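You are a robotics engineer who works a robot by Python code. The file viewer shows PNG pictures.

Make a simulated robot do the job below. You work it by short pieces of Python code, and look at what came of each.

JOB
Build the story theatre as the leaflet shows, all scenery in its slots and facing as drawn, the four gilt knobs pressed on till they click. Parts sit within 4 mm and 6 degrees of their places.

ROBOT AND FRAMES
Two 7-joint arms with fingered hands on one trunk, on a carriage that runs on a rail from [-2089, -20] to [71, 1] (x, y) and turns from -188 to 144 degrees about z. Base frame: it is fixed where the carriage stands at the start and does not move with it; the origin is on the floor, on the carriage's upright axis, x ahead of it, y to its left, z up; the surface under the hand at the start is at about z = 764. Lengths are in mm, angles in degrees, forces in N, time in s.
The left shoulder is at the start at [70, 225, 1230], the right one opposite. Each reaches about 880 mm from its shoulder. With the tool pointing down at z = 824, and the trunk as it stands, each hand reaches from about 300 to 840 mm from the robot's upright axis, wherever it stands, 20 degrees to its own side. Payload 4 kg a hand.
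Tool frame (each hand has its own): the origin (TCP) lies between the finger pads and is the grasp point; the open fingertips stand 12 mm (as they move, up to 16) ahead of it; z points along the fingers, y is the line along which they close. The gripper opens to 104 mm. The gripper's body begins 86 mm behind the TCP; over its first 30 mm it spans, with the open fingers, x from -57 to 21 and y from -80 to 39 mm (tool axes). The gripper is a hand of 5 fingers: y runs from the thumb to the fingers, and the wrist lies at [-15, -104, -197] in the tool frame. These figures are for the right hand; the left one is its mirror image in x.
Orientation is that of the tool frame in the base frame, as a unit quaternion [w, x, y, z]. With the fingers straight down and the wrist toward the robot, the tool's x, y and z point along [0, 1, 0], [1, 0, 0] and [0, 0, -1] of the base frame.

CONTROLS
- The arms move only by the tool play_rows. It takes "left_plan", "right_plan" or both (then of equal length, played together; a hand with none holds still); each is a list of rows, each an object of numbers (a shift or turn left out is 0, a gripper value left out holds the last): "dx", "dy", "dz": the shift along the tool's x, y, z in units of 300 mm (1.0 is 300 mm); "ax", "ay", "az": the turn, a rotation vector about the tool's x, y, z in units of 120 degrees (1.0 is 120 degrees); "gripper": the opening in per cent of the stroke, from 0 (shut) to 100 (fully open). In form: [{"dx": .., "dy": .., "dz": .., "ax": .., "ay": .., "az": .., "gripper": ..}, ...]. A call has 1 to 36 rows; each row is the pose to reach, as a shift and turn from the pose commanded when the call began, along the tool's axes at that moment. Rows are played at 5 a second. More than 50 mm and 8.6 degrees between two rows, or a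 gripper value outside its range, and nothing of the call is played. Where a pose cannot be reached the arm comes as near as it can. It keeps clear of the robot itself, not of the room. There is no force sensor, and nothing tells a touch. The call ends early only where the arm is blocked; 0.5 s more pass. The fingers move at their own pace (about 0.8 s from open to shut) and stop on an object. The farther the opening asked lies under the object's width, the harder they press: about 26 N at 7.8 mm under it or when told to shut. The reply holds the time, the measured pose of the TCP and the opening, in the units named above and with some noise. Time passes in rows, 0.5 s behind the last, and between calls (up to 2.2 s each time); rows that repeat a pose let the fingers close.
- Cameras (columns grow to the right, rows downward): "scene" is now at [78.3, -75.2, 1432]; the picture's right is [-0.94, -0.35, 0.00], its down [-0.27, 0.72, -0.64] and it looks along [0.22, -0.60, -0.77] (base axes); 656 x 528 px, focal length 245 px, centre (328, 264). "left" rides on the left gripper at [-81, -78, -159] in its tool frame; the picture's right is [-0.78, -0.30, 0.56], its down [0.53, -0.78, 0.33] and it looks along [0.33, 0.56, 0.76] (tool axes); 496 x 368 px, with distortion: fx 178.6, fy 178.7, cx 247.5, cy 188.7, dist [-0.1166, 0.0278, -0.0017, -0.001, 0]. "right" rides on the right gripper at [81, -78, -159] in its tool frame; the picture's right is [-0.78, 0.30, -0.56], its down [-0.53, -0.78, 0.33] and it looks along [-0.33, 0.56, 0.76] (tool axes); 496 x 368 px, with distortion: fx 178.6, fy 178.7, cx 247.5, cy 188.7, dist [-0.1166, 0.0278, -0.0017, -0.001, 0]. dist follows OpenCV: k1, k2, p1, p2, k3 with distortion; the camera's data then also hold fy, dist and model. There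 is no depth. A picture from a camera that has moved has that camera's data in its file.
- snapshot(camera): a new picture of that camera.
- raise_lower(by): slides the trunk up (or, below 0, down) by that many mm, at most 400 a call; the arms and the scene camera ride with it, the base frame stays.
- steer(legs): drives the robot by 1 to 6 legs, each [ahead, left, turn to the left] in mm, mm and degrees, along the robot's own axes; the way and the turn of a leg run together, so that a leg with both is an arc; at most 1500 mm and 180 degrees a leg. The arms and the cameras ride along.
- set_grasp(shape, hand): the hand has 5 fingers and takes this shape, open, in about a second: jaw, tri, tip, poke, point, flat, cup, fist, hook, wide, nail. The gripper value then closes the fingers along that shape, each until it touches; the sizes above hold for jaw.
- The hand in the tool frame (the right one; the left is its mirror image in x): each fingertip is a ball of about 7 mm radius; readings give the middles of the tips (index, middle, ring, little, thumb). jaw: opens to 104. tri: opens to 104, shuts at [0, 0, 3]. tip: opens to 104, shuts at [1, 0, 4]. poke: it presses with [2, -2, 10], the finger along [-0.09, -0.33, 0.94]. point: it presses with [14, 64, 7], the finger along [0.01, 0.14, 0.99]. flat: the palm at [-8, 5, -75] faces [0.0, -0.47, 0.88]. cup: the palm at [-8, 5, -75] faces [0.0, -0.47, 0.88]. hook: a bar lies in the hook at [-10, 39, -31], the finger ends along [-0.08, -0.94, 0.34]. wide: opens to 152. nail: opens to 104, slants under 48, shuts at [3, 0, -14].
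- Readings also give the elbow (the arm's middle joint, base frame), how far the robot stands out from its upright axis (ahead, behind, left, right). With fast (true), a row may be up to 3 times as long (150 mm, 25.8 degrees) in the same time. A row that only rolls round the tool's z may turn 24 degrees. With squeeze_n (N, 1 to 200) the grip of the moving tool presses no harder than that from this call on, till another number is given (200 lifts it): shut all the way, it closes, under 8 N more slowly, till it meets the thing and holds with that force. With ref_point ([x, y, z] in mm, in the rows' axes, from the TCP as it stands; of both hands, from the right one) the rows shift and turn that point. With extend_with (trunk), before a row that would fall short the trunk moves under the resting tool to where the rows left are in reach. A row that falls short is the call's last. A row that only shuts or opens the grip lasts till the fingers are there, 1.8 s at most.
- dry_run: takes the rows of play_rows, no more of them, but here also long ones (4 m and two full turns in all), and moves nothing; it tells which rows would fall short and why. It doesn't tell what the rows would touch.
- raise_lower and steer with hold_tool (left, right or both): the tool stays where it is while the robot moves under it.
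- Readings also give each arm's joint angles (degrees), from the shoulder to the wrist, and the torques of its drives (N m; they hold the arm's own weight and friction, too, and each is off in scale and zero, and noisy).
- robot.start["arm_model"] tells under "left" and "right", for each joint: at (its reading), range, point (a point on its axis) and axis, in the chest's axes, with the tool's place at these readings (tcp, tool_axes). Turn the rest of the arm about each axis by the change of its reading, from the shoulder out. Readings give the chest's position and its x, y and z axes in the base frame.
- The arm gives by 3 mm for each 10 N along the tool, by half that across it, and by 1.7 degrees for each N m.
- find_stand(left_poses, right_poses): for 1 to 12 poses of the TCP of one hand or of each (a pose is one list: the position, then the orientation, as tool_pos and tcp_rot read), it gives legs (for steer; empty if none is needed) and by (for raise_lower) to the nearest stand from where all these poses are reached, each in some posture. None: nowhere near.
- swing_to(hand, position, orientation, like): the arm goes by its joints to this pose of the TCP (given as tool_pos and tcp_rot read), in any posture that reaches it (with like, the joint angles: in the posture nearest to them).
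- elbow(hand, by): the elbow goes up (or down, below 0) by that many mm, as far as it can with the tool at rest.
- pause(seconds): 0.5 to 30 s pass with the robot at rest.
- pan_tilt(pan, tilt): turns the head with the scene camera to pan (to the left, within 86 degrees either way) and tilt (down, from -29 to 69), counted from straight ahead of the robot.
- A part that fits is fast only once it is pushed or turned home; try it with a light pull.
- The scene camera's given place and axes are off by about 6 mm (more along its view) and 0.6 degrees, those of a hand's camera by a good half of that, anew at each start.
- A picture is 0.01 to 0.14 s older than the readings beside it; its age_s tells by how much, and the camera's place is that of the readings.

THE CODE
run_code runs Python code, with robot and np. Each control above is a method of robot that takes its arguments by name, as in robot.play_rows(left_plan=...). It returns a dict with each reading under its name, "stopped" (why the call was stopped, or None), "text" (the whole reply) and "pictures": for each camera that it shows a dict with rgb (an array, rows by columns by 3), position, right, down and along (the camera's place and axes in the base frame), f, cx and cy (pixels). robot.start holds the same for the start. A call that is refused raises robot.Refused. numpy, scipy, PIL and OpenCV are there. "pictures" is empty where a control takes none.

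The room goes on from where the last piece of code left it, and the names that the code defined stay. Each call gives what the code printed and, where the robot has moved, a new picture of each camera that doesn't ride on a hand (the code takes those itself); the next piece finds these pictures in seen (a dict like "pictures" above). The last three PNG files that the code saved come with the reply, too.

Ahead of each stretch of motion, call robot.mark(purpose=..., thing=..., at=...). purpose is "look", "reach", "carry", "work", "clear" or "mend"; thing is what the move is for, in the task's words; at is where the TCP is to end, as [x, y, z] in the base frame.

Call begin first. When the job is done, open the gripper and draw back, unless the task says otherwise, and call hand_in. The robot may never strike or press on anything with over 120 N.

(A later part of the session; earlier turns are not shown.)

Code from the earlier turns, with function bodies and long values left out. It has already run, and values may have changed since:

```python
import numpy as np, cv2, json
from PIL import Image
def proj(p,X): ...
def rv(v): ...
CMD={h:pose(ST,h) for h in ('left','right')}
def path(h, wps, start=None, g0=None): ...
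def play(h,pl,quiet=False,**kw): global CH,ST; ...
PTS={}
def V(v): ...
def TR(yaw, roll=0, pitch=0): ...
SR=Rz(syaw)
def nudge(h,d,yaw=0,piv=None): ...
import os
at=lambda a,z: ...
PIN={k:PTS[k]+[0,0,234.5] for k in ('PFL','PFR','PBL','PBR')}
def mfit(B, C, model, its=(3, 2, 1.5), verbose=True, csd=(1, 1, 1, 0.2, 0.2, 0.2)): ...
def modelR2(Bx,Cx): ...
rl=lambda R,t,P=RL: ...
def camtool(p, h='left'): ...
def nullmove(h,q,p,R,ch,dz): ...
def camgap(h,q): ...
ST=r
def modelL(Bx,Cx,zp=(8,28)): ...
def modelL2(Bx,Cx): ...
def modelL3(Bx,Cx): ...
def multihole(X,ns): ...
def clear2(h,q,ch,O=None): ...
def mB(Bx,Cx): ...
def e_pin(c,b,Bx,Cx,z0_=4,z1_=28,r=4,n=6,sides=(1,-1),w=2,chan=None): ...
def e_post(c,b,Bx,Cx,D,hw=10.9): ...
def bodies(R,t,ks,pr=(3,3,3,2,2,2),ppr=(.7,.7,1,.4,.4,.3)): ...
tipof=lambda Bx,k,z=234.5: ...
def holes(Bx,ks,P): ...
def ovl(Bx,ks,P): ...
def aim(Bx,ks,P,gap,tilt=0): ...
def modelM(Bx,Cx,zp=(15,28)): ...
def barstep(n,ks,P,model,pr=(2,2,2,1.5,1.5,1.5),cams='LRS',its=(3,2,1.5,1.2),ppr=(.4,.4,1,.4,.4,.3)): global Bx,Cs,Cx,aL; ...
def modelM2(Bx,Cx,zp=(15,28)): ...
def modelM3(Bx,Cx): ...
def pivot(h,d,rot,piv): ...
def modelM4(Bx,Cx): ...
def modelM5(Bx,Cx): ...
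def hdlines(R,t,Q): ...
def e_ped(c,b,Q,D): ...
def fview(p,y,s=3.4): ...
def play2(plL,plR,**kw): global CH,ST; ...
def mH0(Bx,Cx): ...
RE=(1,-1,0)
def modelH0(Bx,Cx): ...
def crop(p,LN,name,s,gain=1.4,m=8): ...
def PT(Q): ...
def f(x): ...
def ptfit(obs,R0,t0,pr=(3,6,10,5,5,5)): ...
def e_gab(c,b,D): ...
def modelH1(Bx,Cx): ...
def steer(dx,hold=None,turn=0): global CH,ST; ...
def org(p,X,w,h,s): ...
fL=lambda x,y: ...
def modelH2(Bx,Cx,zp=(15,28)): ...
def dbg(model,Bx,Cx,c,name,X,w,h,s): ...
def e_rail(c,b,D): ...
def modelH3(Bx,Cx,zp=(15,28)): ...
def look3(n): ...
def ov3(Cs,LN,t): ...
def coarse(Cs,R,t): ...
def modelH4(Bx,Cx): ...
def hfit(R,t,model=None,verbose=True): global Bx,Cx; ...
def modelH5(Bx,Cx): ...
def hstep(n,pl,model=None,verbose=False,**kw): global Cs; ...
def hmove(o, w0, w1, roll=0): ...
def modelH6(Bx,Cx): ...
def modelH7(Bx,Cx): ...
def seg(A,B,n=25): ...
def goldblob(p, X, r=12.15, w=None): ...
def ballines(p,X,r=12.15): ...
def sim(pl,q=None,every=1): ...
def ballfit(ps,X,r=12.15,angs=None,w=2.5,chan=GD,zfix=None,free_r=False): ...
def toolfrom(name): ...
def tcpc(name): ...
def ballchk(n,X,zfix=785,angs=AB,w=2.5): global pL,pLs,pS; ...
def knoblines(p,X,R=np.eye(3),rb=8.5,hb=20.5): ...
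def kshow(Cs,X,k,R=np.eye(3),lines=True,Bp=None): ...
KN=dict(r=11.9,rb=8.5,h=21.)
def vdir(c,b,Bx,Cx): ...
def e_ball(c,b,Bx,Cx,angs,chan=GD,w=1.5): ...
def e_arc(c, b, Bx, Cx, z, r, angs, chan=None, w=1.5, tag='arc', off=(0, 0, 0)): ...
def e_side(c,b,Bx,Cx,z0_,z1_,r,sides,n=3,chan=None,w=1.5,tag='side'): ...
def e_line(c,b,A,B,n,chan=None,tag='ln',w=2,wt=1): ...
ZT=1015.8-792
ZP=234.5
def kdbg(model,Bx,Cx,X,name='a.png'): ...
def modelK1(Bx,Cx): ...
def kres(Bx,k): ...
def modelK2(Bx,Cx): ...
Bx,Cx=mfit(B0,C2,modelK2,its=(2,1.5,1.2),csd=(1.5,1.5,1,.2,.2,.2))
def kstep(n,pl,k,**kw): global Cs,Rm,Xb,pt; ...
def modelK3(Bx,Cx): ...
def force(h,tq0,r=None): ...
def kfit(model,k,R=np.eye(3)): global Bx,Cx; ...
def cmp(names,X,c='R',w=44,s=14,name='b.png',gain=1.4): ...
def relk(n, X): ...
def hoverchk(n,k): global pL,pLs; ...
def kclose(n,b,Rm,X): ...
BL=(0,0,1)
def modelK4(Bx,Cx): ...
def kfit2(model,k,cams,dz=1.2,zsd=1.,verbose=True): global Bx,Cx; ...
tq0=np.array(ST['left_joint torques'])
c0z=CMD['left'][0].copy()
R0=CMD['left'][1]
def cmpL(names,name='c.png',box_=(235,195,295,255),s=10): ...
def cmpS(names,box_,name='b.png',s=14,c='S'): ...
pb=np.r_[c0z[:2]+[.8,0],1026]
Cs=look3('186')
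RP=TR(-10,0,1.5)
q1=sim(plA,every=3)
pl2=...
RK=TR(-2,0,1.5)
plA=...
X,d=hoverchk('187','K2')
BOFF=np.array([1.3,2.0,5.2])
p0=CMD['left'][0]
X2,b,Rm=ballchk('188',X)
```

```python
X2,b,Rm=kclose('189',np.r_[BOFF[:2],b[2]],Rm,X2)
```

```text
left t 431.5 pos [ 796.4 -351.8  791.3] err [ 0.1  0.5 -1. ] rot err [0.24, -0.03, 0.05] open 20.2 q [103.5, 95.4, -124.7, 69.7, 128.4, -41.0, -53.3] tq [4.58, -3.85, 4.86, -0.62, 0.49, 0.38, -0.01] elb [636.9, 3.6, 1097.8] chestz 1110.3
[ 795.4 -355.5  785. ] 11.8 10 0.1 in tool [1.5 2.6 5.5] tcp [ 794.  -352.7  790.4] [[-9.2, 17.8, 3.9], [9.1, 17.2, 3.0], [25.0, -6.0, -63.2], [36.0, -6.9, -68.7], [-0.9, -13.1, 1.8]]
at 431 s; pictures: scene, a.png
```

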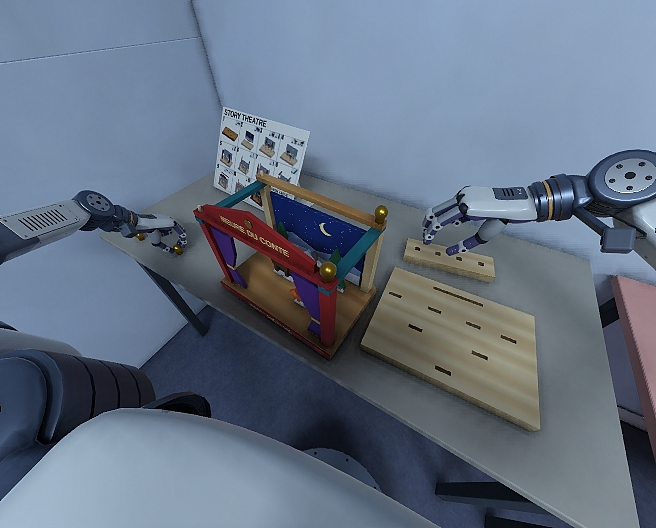

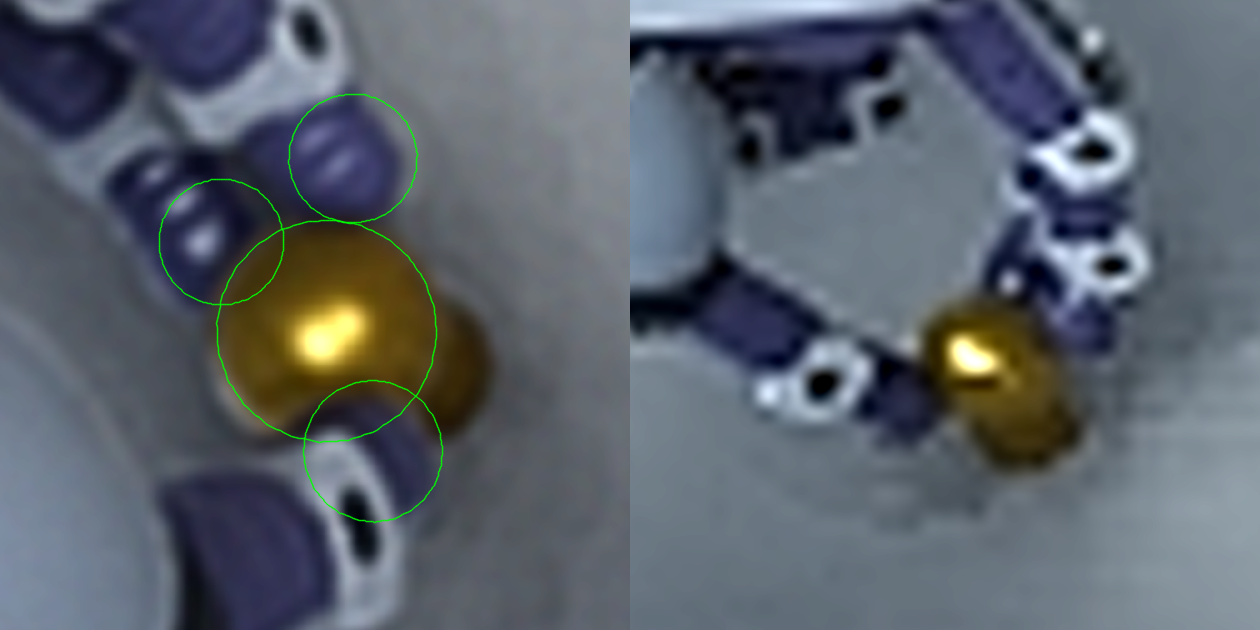

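```python
GB=b.copy();RP=TR(-4,0,1.5);tgt=at('PFL',1057.5)-RP@GB+[.8,0,0];print(tgt)
robot.mark(purpose='carry',thing='gilt knob',at=[float(v) for v in np.round(at('PFL',1042))])
p0=CMD['left'][0]
pl=path('left',[(p0+[0,0,12],RK,None,12),(p0+[-3,0,42],RK,None,30),((720,-352,1000),RK,None,44),((620,-350,1070),RP,None,42),(tgt+[8,0,9],RP,None,30),(tgt,RP,None,12)])
play('left',pl);print(ST['left_fingertips'])
Cs=look3('190');pt,Rm=tcpc('L190');Xb=pt+Rm@GB;print(pt,Xb)
Image.fromarray(np.vstack([kshow(Cs,Xb,'PFL',lines=False),kshow(Cs,Xb,'PFL')])).save('a.png');os.remove('t.png')
```

```text
[ 552.8 -347.7 1062.9]
left t 434.8 pos [ 553.3 -347.9 1060.9] err [ 0.5 -0.2 -2. ] rot err [-0.11, -0.16, -0.13] open 20.5 q [112.5, 101.6, -80.7, 120.1, 95.5, -81.4, 10.1] tq [2.86, -3.59, 4.32, -0.9, -0.26, 0.69, 0.04] elb [633.6, 34.7, 1095.7] chestz 1111.4
[[-8.6, 17.0, 4.1], [9.1, 17.2, 3.0], [24.3, -3.6, -66.2], [37.1, -4.2, -71.2], [-1.0, -14.7, 1.8]]
[ 550.8 -348.4 1060.3] [ 552.2 -351.2 1054.9]
at 435 s; pictures: scene, a.png
```

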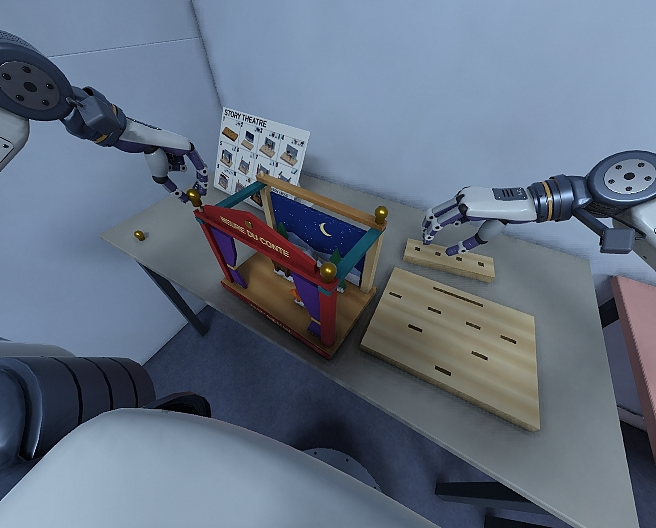

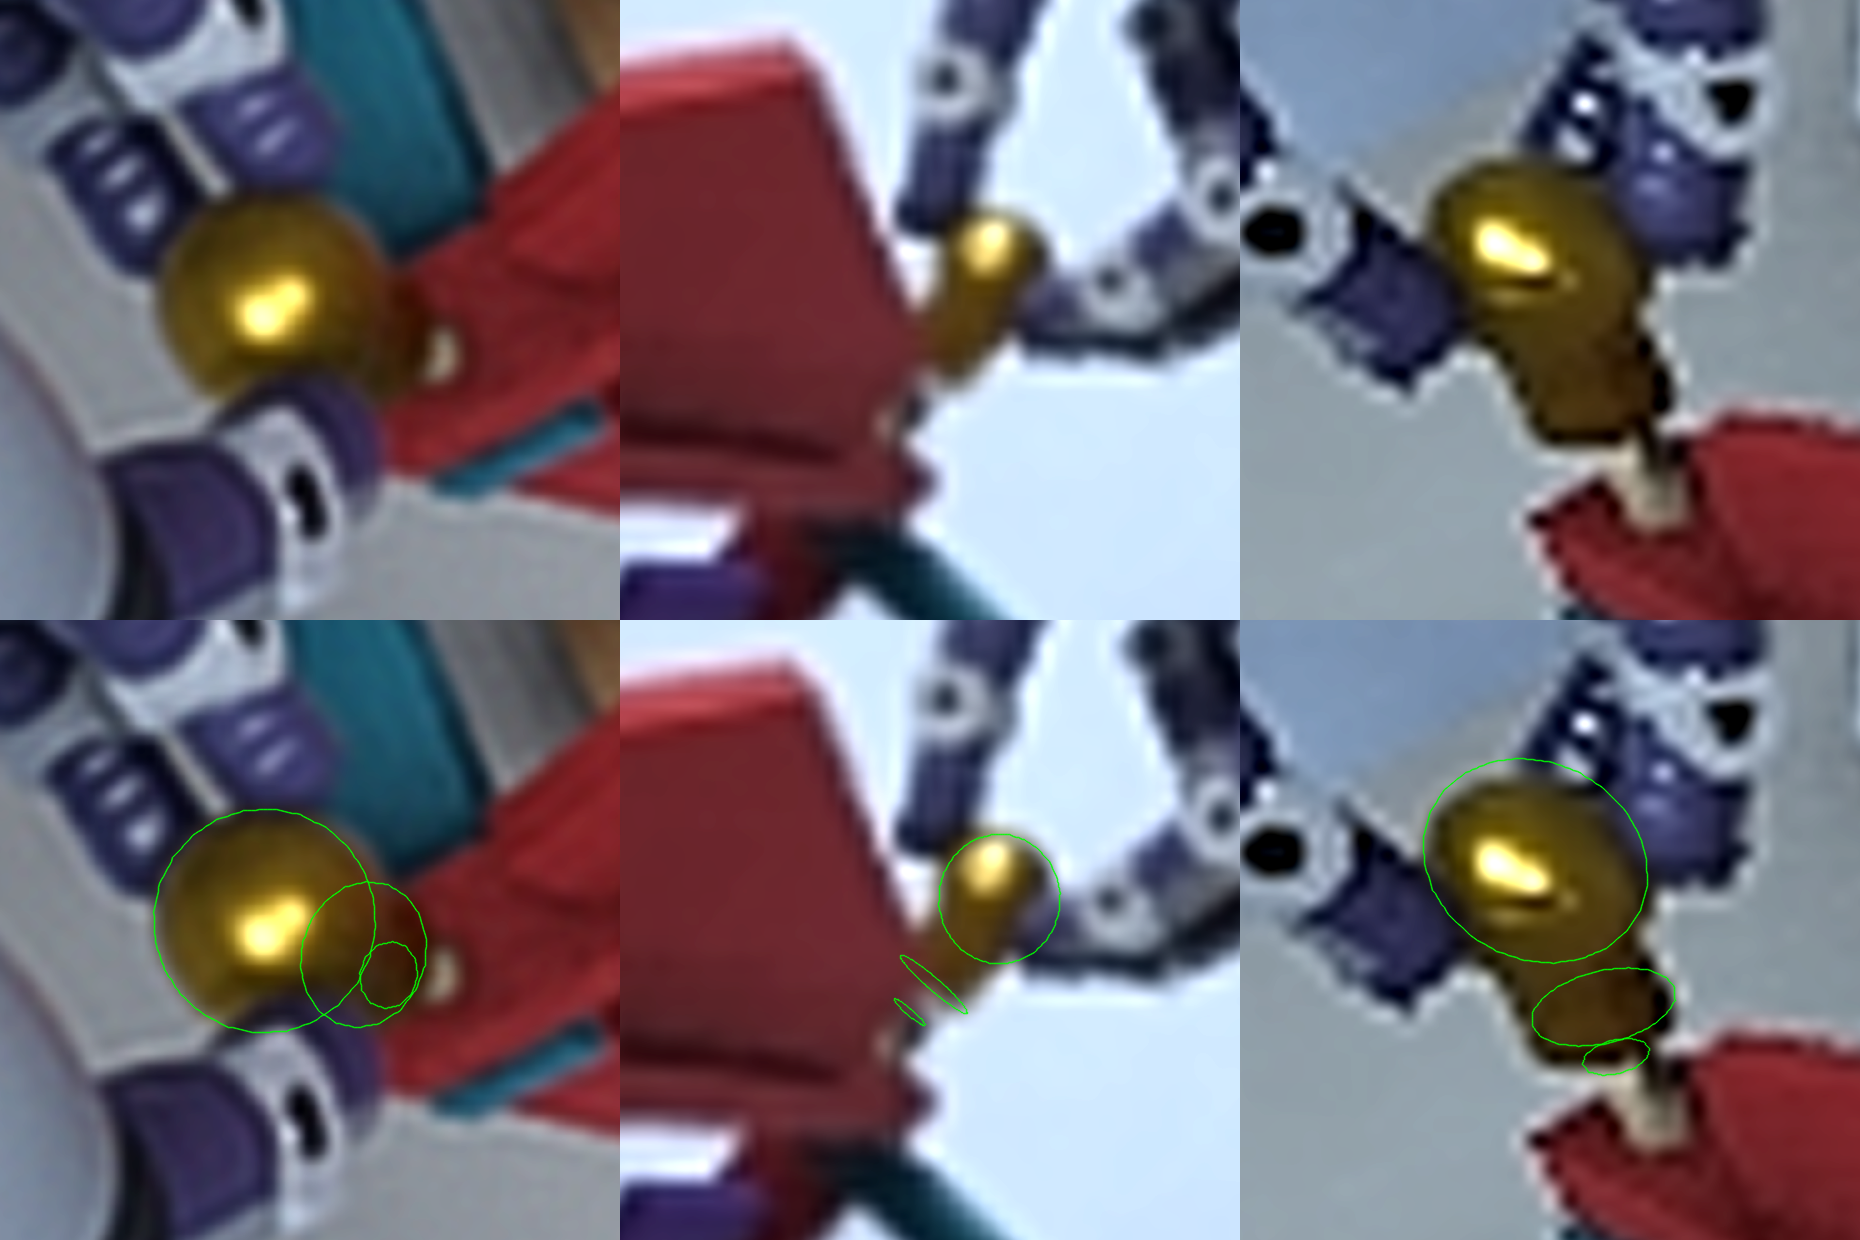

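```python
def modelK5(Bx,Cx):
    k='PFL';h,rb=KN['h'],KN['rb']
    m=e_ball('S','knob',Bx,Cx,range(-35,16,12),BL)+e_side('S','knob',Bx,Cx,-h+1,-h+7,rb,(-1,1),chan=BL)+e_arc('S','knob',Bx,Cx,-h,rb,(-55,-35,-15,55),BL)
    m+=e_side('S',k,Bx,Cx,ZP-9,ZP-7,4,(-1,1),n=2,chan=(0,1,0),w=1.5)+e_arc('S',k,Bx,Cx,ZT,4,(-30,0,30),(0,1,0),tag='foot')+e_line('S',k,(11.8,9,ZT),(11.8,3,ZT),2,RE,'he',wt=.6)+e_line('S',k,(11.8,10.8,ZT-2),(11.8,10.8,ZT-9),2,RE,'hv',wt=.6)
    m+=e_post('S',k,Bx,Cx,dict(far=(.15,.8,8,RE)))
    m+=e_ball('L','knob',Bx,Cx,list(range(-50,21,10))+list(range(100,130,10)))+e_arc('L','knob',Bx,Cx,-h,rb,range(0,46,15),(1,0,0))
    m+=e_arc('L',k,Bx,Cx,ZT,4.2,(-50,-25,0,25,50),RE,tag='foot',w=2)+e_line('L',k,(-8,10.8,ZT-11.8),(7,10.8,ZT-11.8),4,RE,'hf',wt=.6)+e_line('L',k,(-12,-10.8,ZT),(-2,-10.8,ZT),3,RE,'hb',wt=.6)+e_post('L',k,Bx,Cx,dict(far=(.1,.7,8,RE)))
    m+=e_ball('R','knob',Bx,Cx,range(-30,41,14),BL)+e_side('R','knob',Bx,Cx,-h+1,-h+7,rb,(1,),chan=BL)+e_line('R',k,(11.8,-10.8,ZT-2),(11.8,-10.8,ZT-10),2,RE,'hv',wt=.6)
    return [e for e in m if e[4]['n']]
def kfit2(model,k,cams,dz=1.2,zsd=1.,verbose=True,tilt=(0,0,0)):
    global Bx,Cx
    Bx,Cx=mfit({'knob':[np.eye(3),Xb-[0,0,dz],(2,2,.1,1.5,1.5,zsd)],k:[rv(tilt)@SR,PTS[k],(.5,.5,.3,.5,.5,.3)]},{c:Cs[c] for c in cams},model,its=(2.5,2,1.5,1.2),csd=(1.5,1.5,1,.2,.2,.2),verbose=verbose);o=kres(Bx,k);kdbg(model,Bx,Cx,(Xb+PIN[k])/2-[0,0,4]);return o
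o=kfit2(modelK5,'PFL','LSR',tilt=(0,-.4,0))
```

```text
S:knob:ball 5 -0.01/0.04; S:knob:side-1 3 0.04/0.04; S:knob:side+1 3 -0.04/0.06; S:knob:arc 4 -0.01/0.09; S:PFL:side-1 2 0.00/0.03; S:PFL:side+1 1 0.33/0.00; S:PFL:foot 3 0.04/0.05; S:PFL:he 2 0.06/0.01; S:PFL:hv 2 -0.08/0.13; S:PFL:far 8 0.04/0.07; L:knob:ball 11 -0.05/0.11; L:knob:arc 4 0.03/0.09; L:PFL:foot 5 -0.02/0.08; L:PFL:hf 4 0.13/0.08; L:PFL:hb 3 -0.56/0.02; L:PFL:far 8 0.03/0.03; R:knob:ball 6 -0.01/0.08; R:knob:side+1 3 -0.12/0.13; R:PFL:hv 2 -0.10/0.11
cams {'L': [0.39, 1.47, -0.15, 0.16, -0.06, 0.02], 'S': [-0.05, 0.01, 0.11, 0.1, -0.07, 0.0], 'R': [-0.05, 0.09, -0.23, -0.02, 0.11, 0.02]}
knob tilt [-0.8  0.1] centre [ 552.6 -349.5 1053.2] bottom - pin tip (stage) [-0.2  1.4  5.6] pin-nominal [-0.3 -0.5  0.1]
at 435 s; pictures: none, as the robot has not moved
```

```python
im=Image.open('a.png');print(im.size);im.resize((1800,600)).save('b.png')
```

```text
(2310, 770)
at 435 s; pictures: b.png
```

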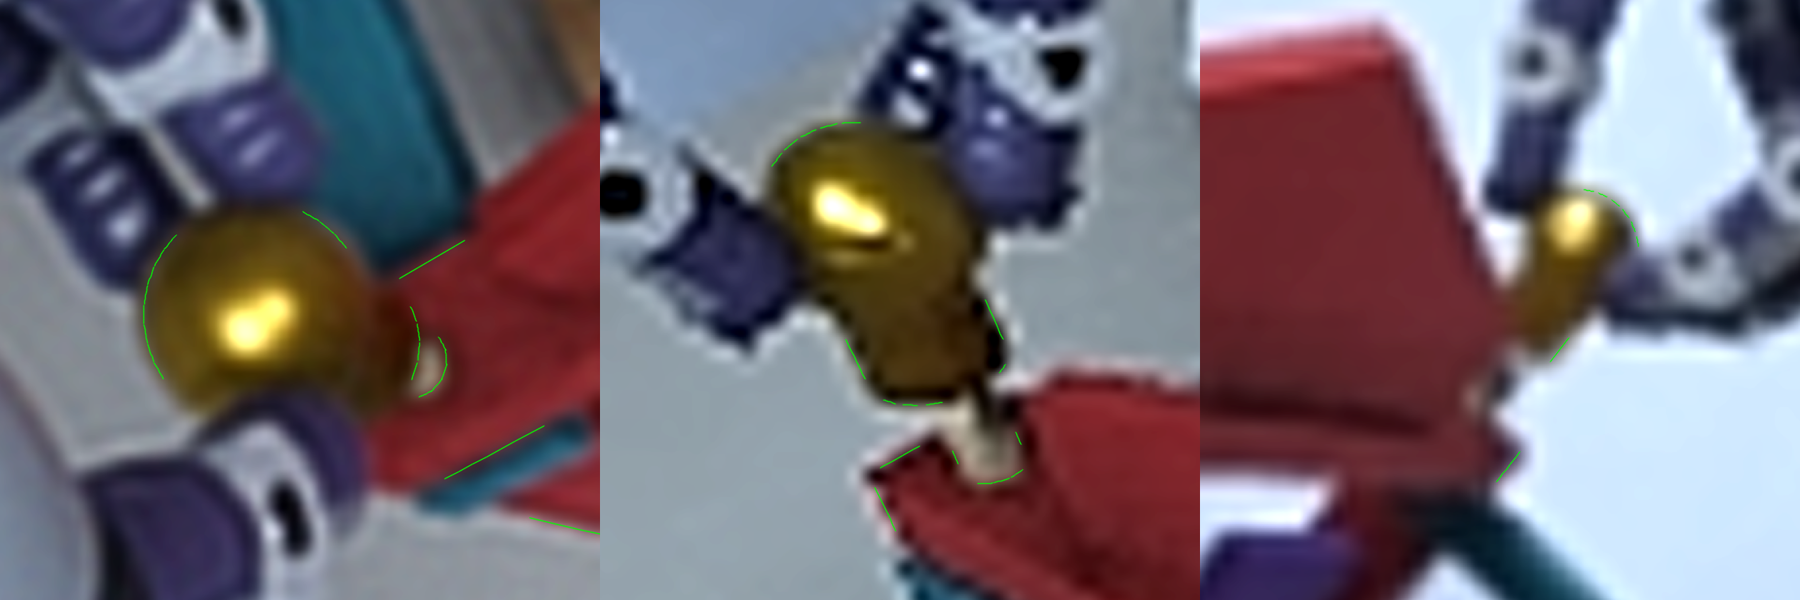

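```python
robot.mark(purpose='work',thing='gilt knob',at=[float(v) for v in np.round(at('PFL',1042))])
tqh=np.array(ST['left_joint torques']);pth=pt.copy();zb=o[2]
kstep('191',path('left',[(*nudge('left',(.3,-1.3,-3)),None,3),(*nudge('left',(.3,-1.3,-11)),None,2.7)]),'PFL');print('F',force('left',tqh),pt-pth,'bottom',zb+(pt-pth)[2])
```

```text
left t 436.3 pos [ 553.4 -349.2 1051.3] err [ 0.3 -0.2 -0.6] rot err [-0.11, -0.16, -0.13] open 20.3 q [111.5, 102.1, -81.7, 120.5, 94.8, -79.6, 9.9] tq [3.18, -3.94, 4.51, -0.57, -0.14, 0.67, -0.01] elb [629.7, 37.3, 1093.1] chestz 1111.4
tcp(cam) [ 551.1 -349.5 1050.8] vs cmd [-1.9 -0.5 -1.1] [[-8.6, 17.0, 4.1], [9.1, 17.2, 3.0], [24.3, -3.6, -66.2], [37.1, -4.2, -71.2], [-1.0, -14.7, 1.8]]
F [-0.5  0.6  0.6] [ 0.3 -1.1 -9.5] bottom -3.98763462506372
at 436 s; pictures: scene, a.png
```

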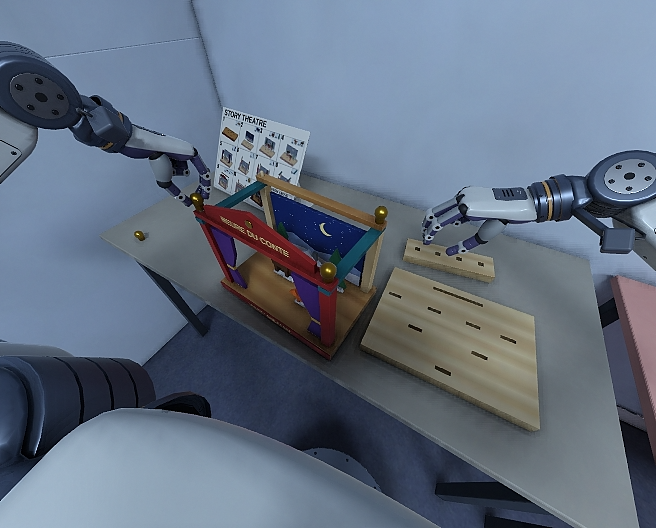

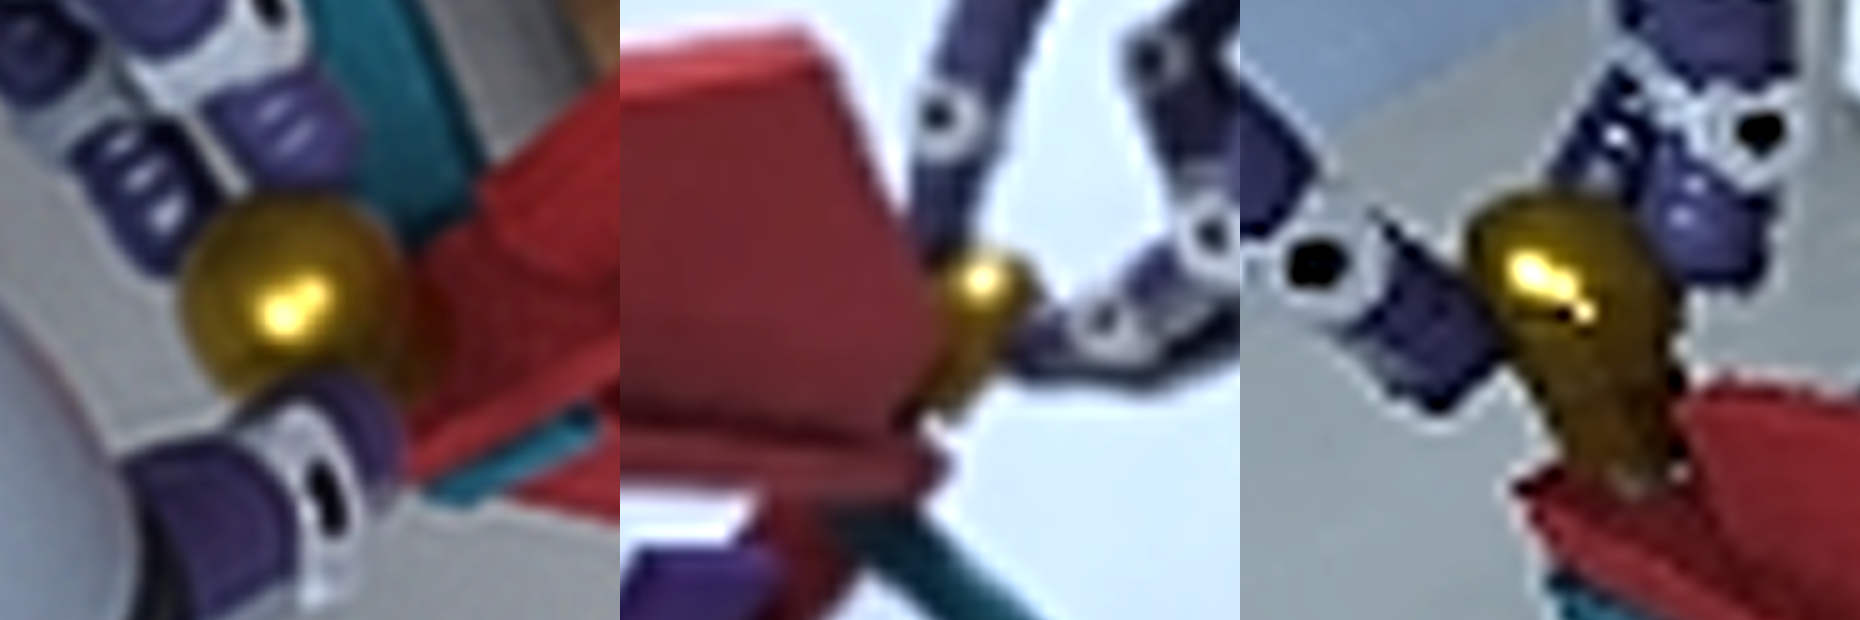

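```python
tq0=np.array(ST['left_joint torques']);pt0=pt.copy();c0z=CMD['left'][0].copy();R0=CMD['left'][1]
kstep('192',path('left',[(c0z+[0,0,-2],R0,13,2),(c0z+[0,0,-19],R0,13,3)]),'PFL');print('F',force('left',tq0),pt-pt0)
```

```text
left t 438.2 pos [ 552.  -350.3 1042.9] err [-1.1 -1.3 10. ] rot err [-0.92, -0.25, -0.01] open 20.4 q [110.4, 103.2, -82.6, 121.3, 93.9, -76.9, 9.6] tq [-2.25, -3.18, -0.58, 0.64, 0.14, -1.09, -0.16] elb [630.0, 40.4, 1091.3] chestz 1111.7
tcp(cam) [ 551.1 -350.6 1042.6] vs cmd [-1.9 -1.5  9.7] [[-9.3, 17.1, 2.8], [9.1, 17.2, 3.0], [24.3, -3.6, -66.2], [37.1, -4.2, -71.2], [0.2, -13.7, 1.7]]
F [ -0.7   0.8 -14.4] [-0.  -1.  -8.2]
at 438 s; pictures: scene, a.png
```

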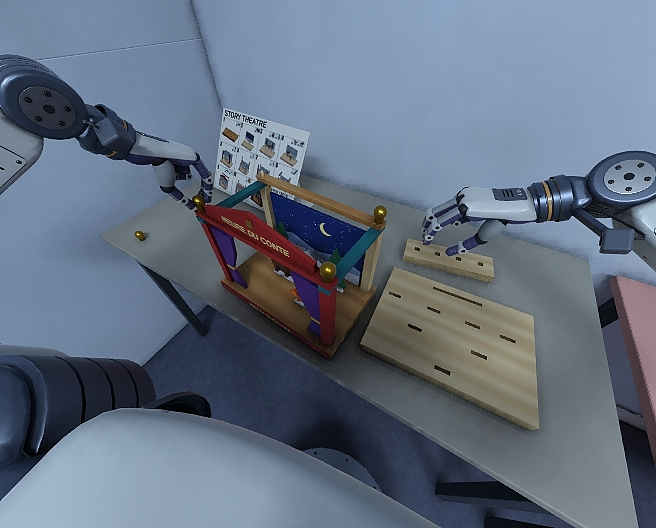

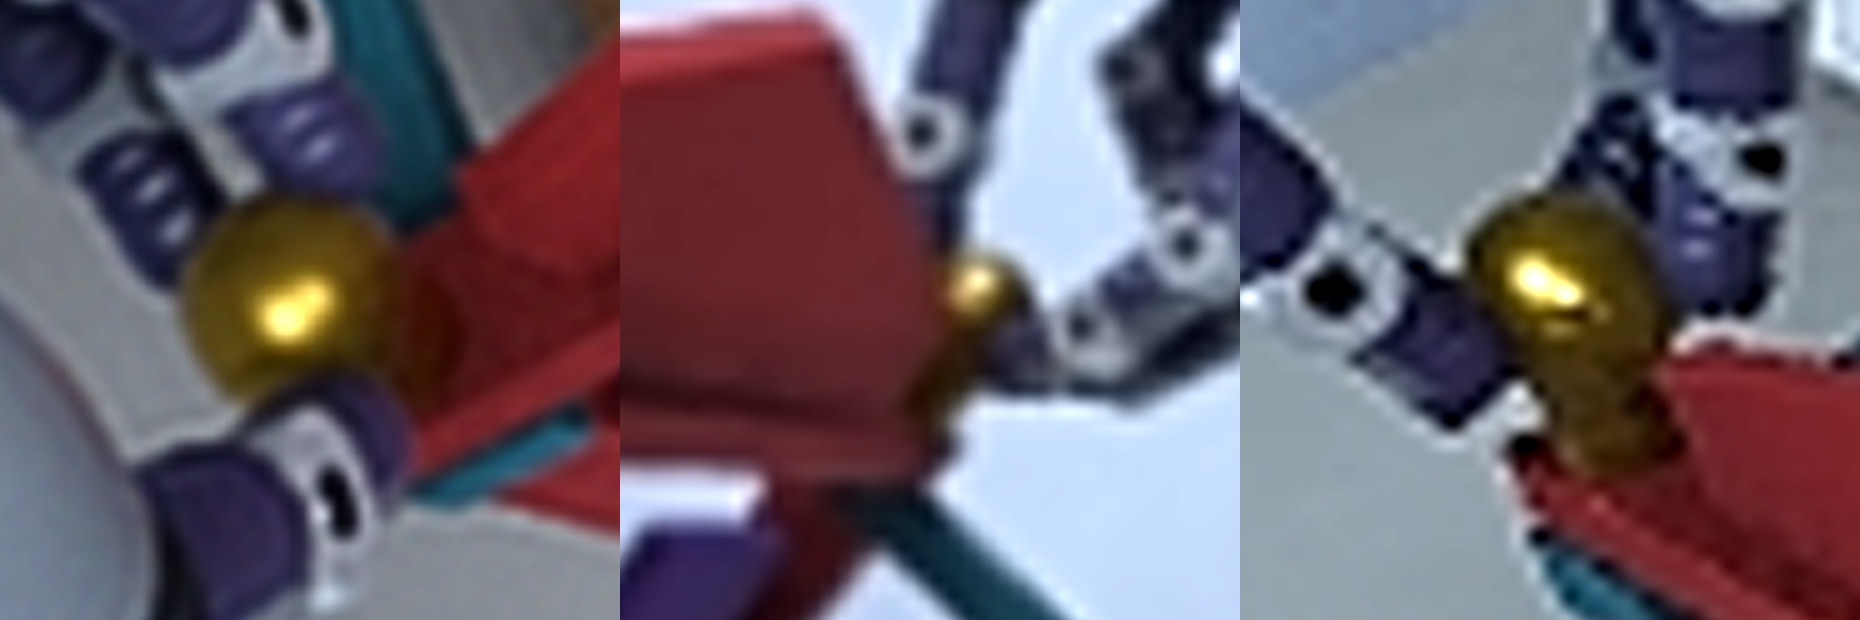

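```python
kstep('193',path('left',[(c0z+[0,1.2,-26.5],rv([.6,0,0])@R0,13,2.5)]),'PFL');print('F',force('left',tq0),pt-pt0)
cmpL(['191','192','193'],box_=(230,200,290,260))
```

```text
left t 439.6 pos [ 552.5 -348.  1028.4] err [-0.6 -0.2  3. ] rot err [-0.59, -0.05, -0.13] open 18.0 q [109.3, 104.1, -83.8, 122.1, 93.4, -75.6, 9.4] tq [0.64, -3.13, 2.4, -0.29, -0.37, -0.07, -0.09] elb [627.0, 47.5, 1090.2] chestz 1110.9
tcp(cam) [ 550.  -347.4 1027.6] vs cmd [-3.   0.4  2.2] [[-8.8, 14.3, 2.8], [9.9, 14.8, 2.2], [24.3, -3.6, -66.2], [37.1, -4.2, -71.2], [-0.8, -7.4, 1.0]]
F [ 1.   0.  -6.4] [ -1.1   2.1 -23.2]
at 440 s; pictures: scene, a.png, c.png
```

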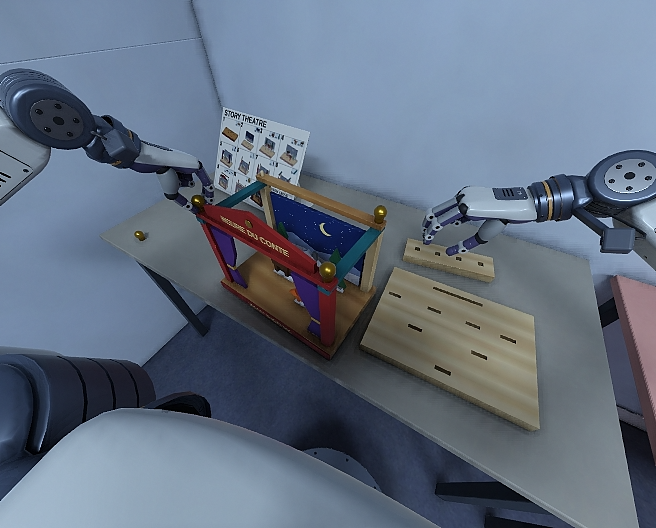

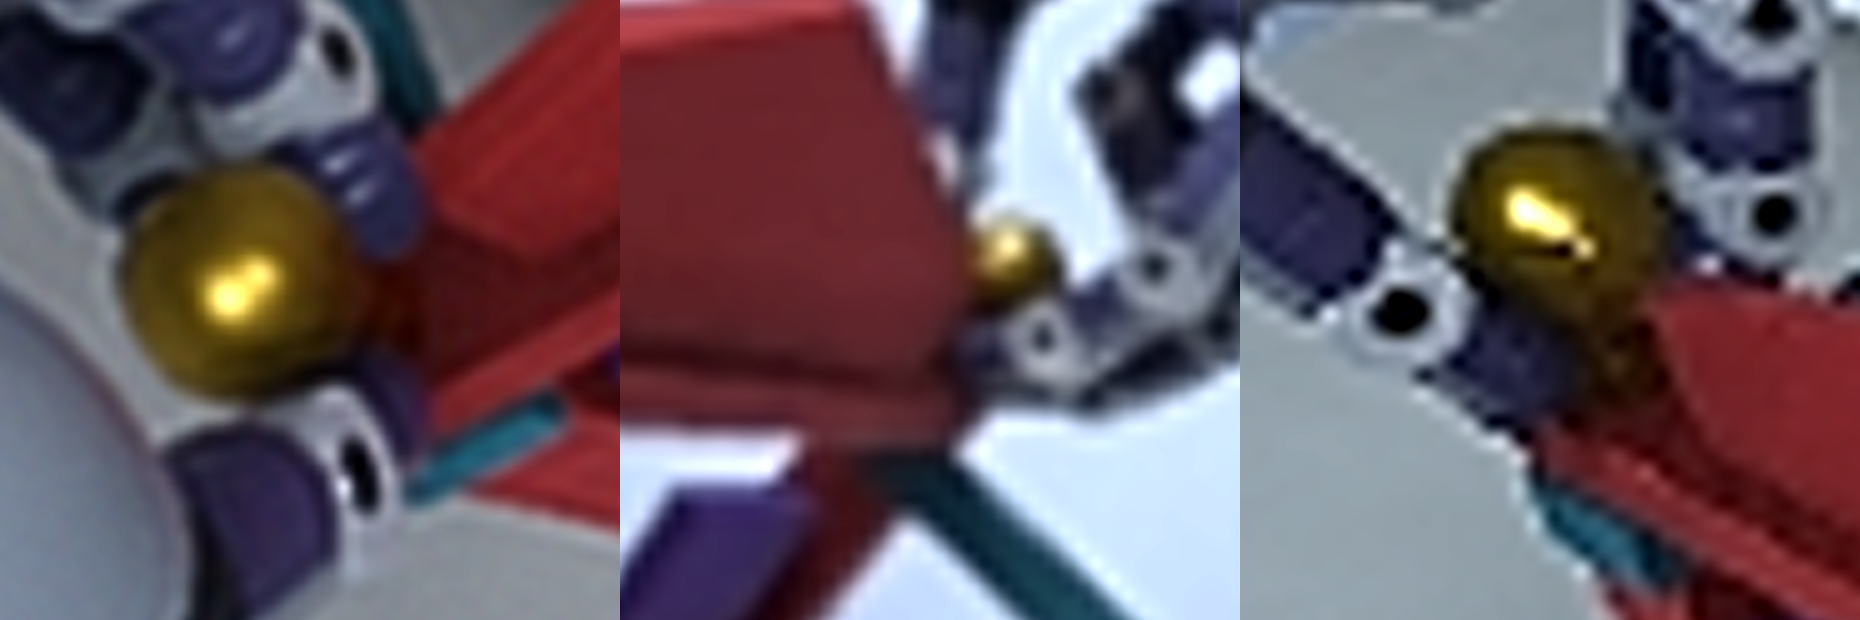

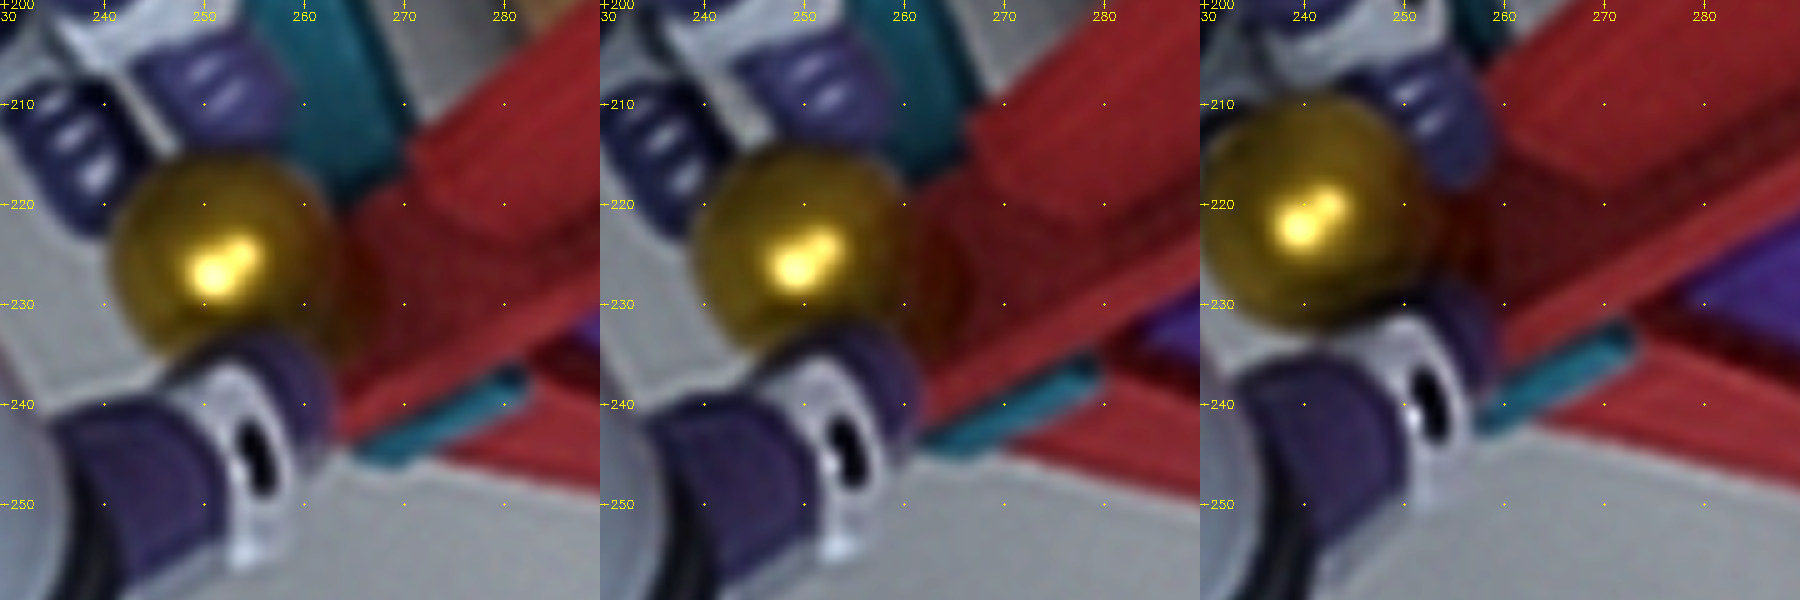

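```python
kstep('194',path('left',[(np.r_[c0z[:2]+[.3,0],1035.5],R0,13,2.6)]),'PFL');print('F',force('left',tq0),pt-pt0)
cmpL(['192','193','194'],box_=(225,200,285,260))
for n in('191','193','194'): print(n,proj(V('S'+n),PIN['PFL'])[0])
cmpS(['191','193','194'],(180,186,220,230))
```

```text
left t 441.1 pos [ 554.4 -348.6 1035.2] err [ 1.   0.4 -0.3] rot err [0.13, 0.06, -0.01] open 16.3 q [109.5, 103.6, -82.8, 121.5, 94.0, -76.8, 9.4] tq [3.75, -4.3, 5.04, -1.17, -0.33, 0.72, 0.0] elb [627.9, 43.2, 1094.8] chestz 1111.1
tcp(cam) [ 552.6 -348.7 1032.8] vs cmd [-0.8  0.4 -2.7] [[-8.4, 14.9, 4.4], [8.8, 14.5, 3.3], [24.3, -3.6, -66.2], [37.1, -4.2, -71.2], [0.1, -11.0, 2.3]]
F [0.8 0.  1.4] [  1.4   0.9 -18. ]
191 [198.1 206. ]
193 [198.1 205.9]
194 [197.9 206. ]
at 441 s; pictures: scene, a.png, c.png, b.png
```

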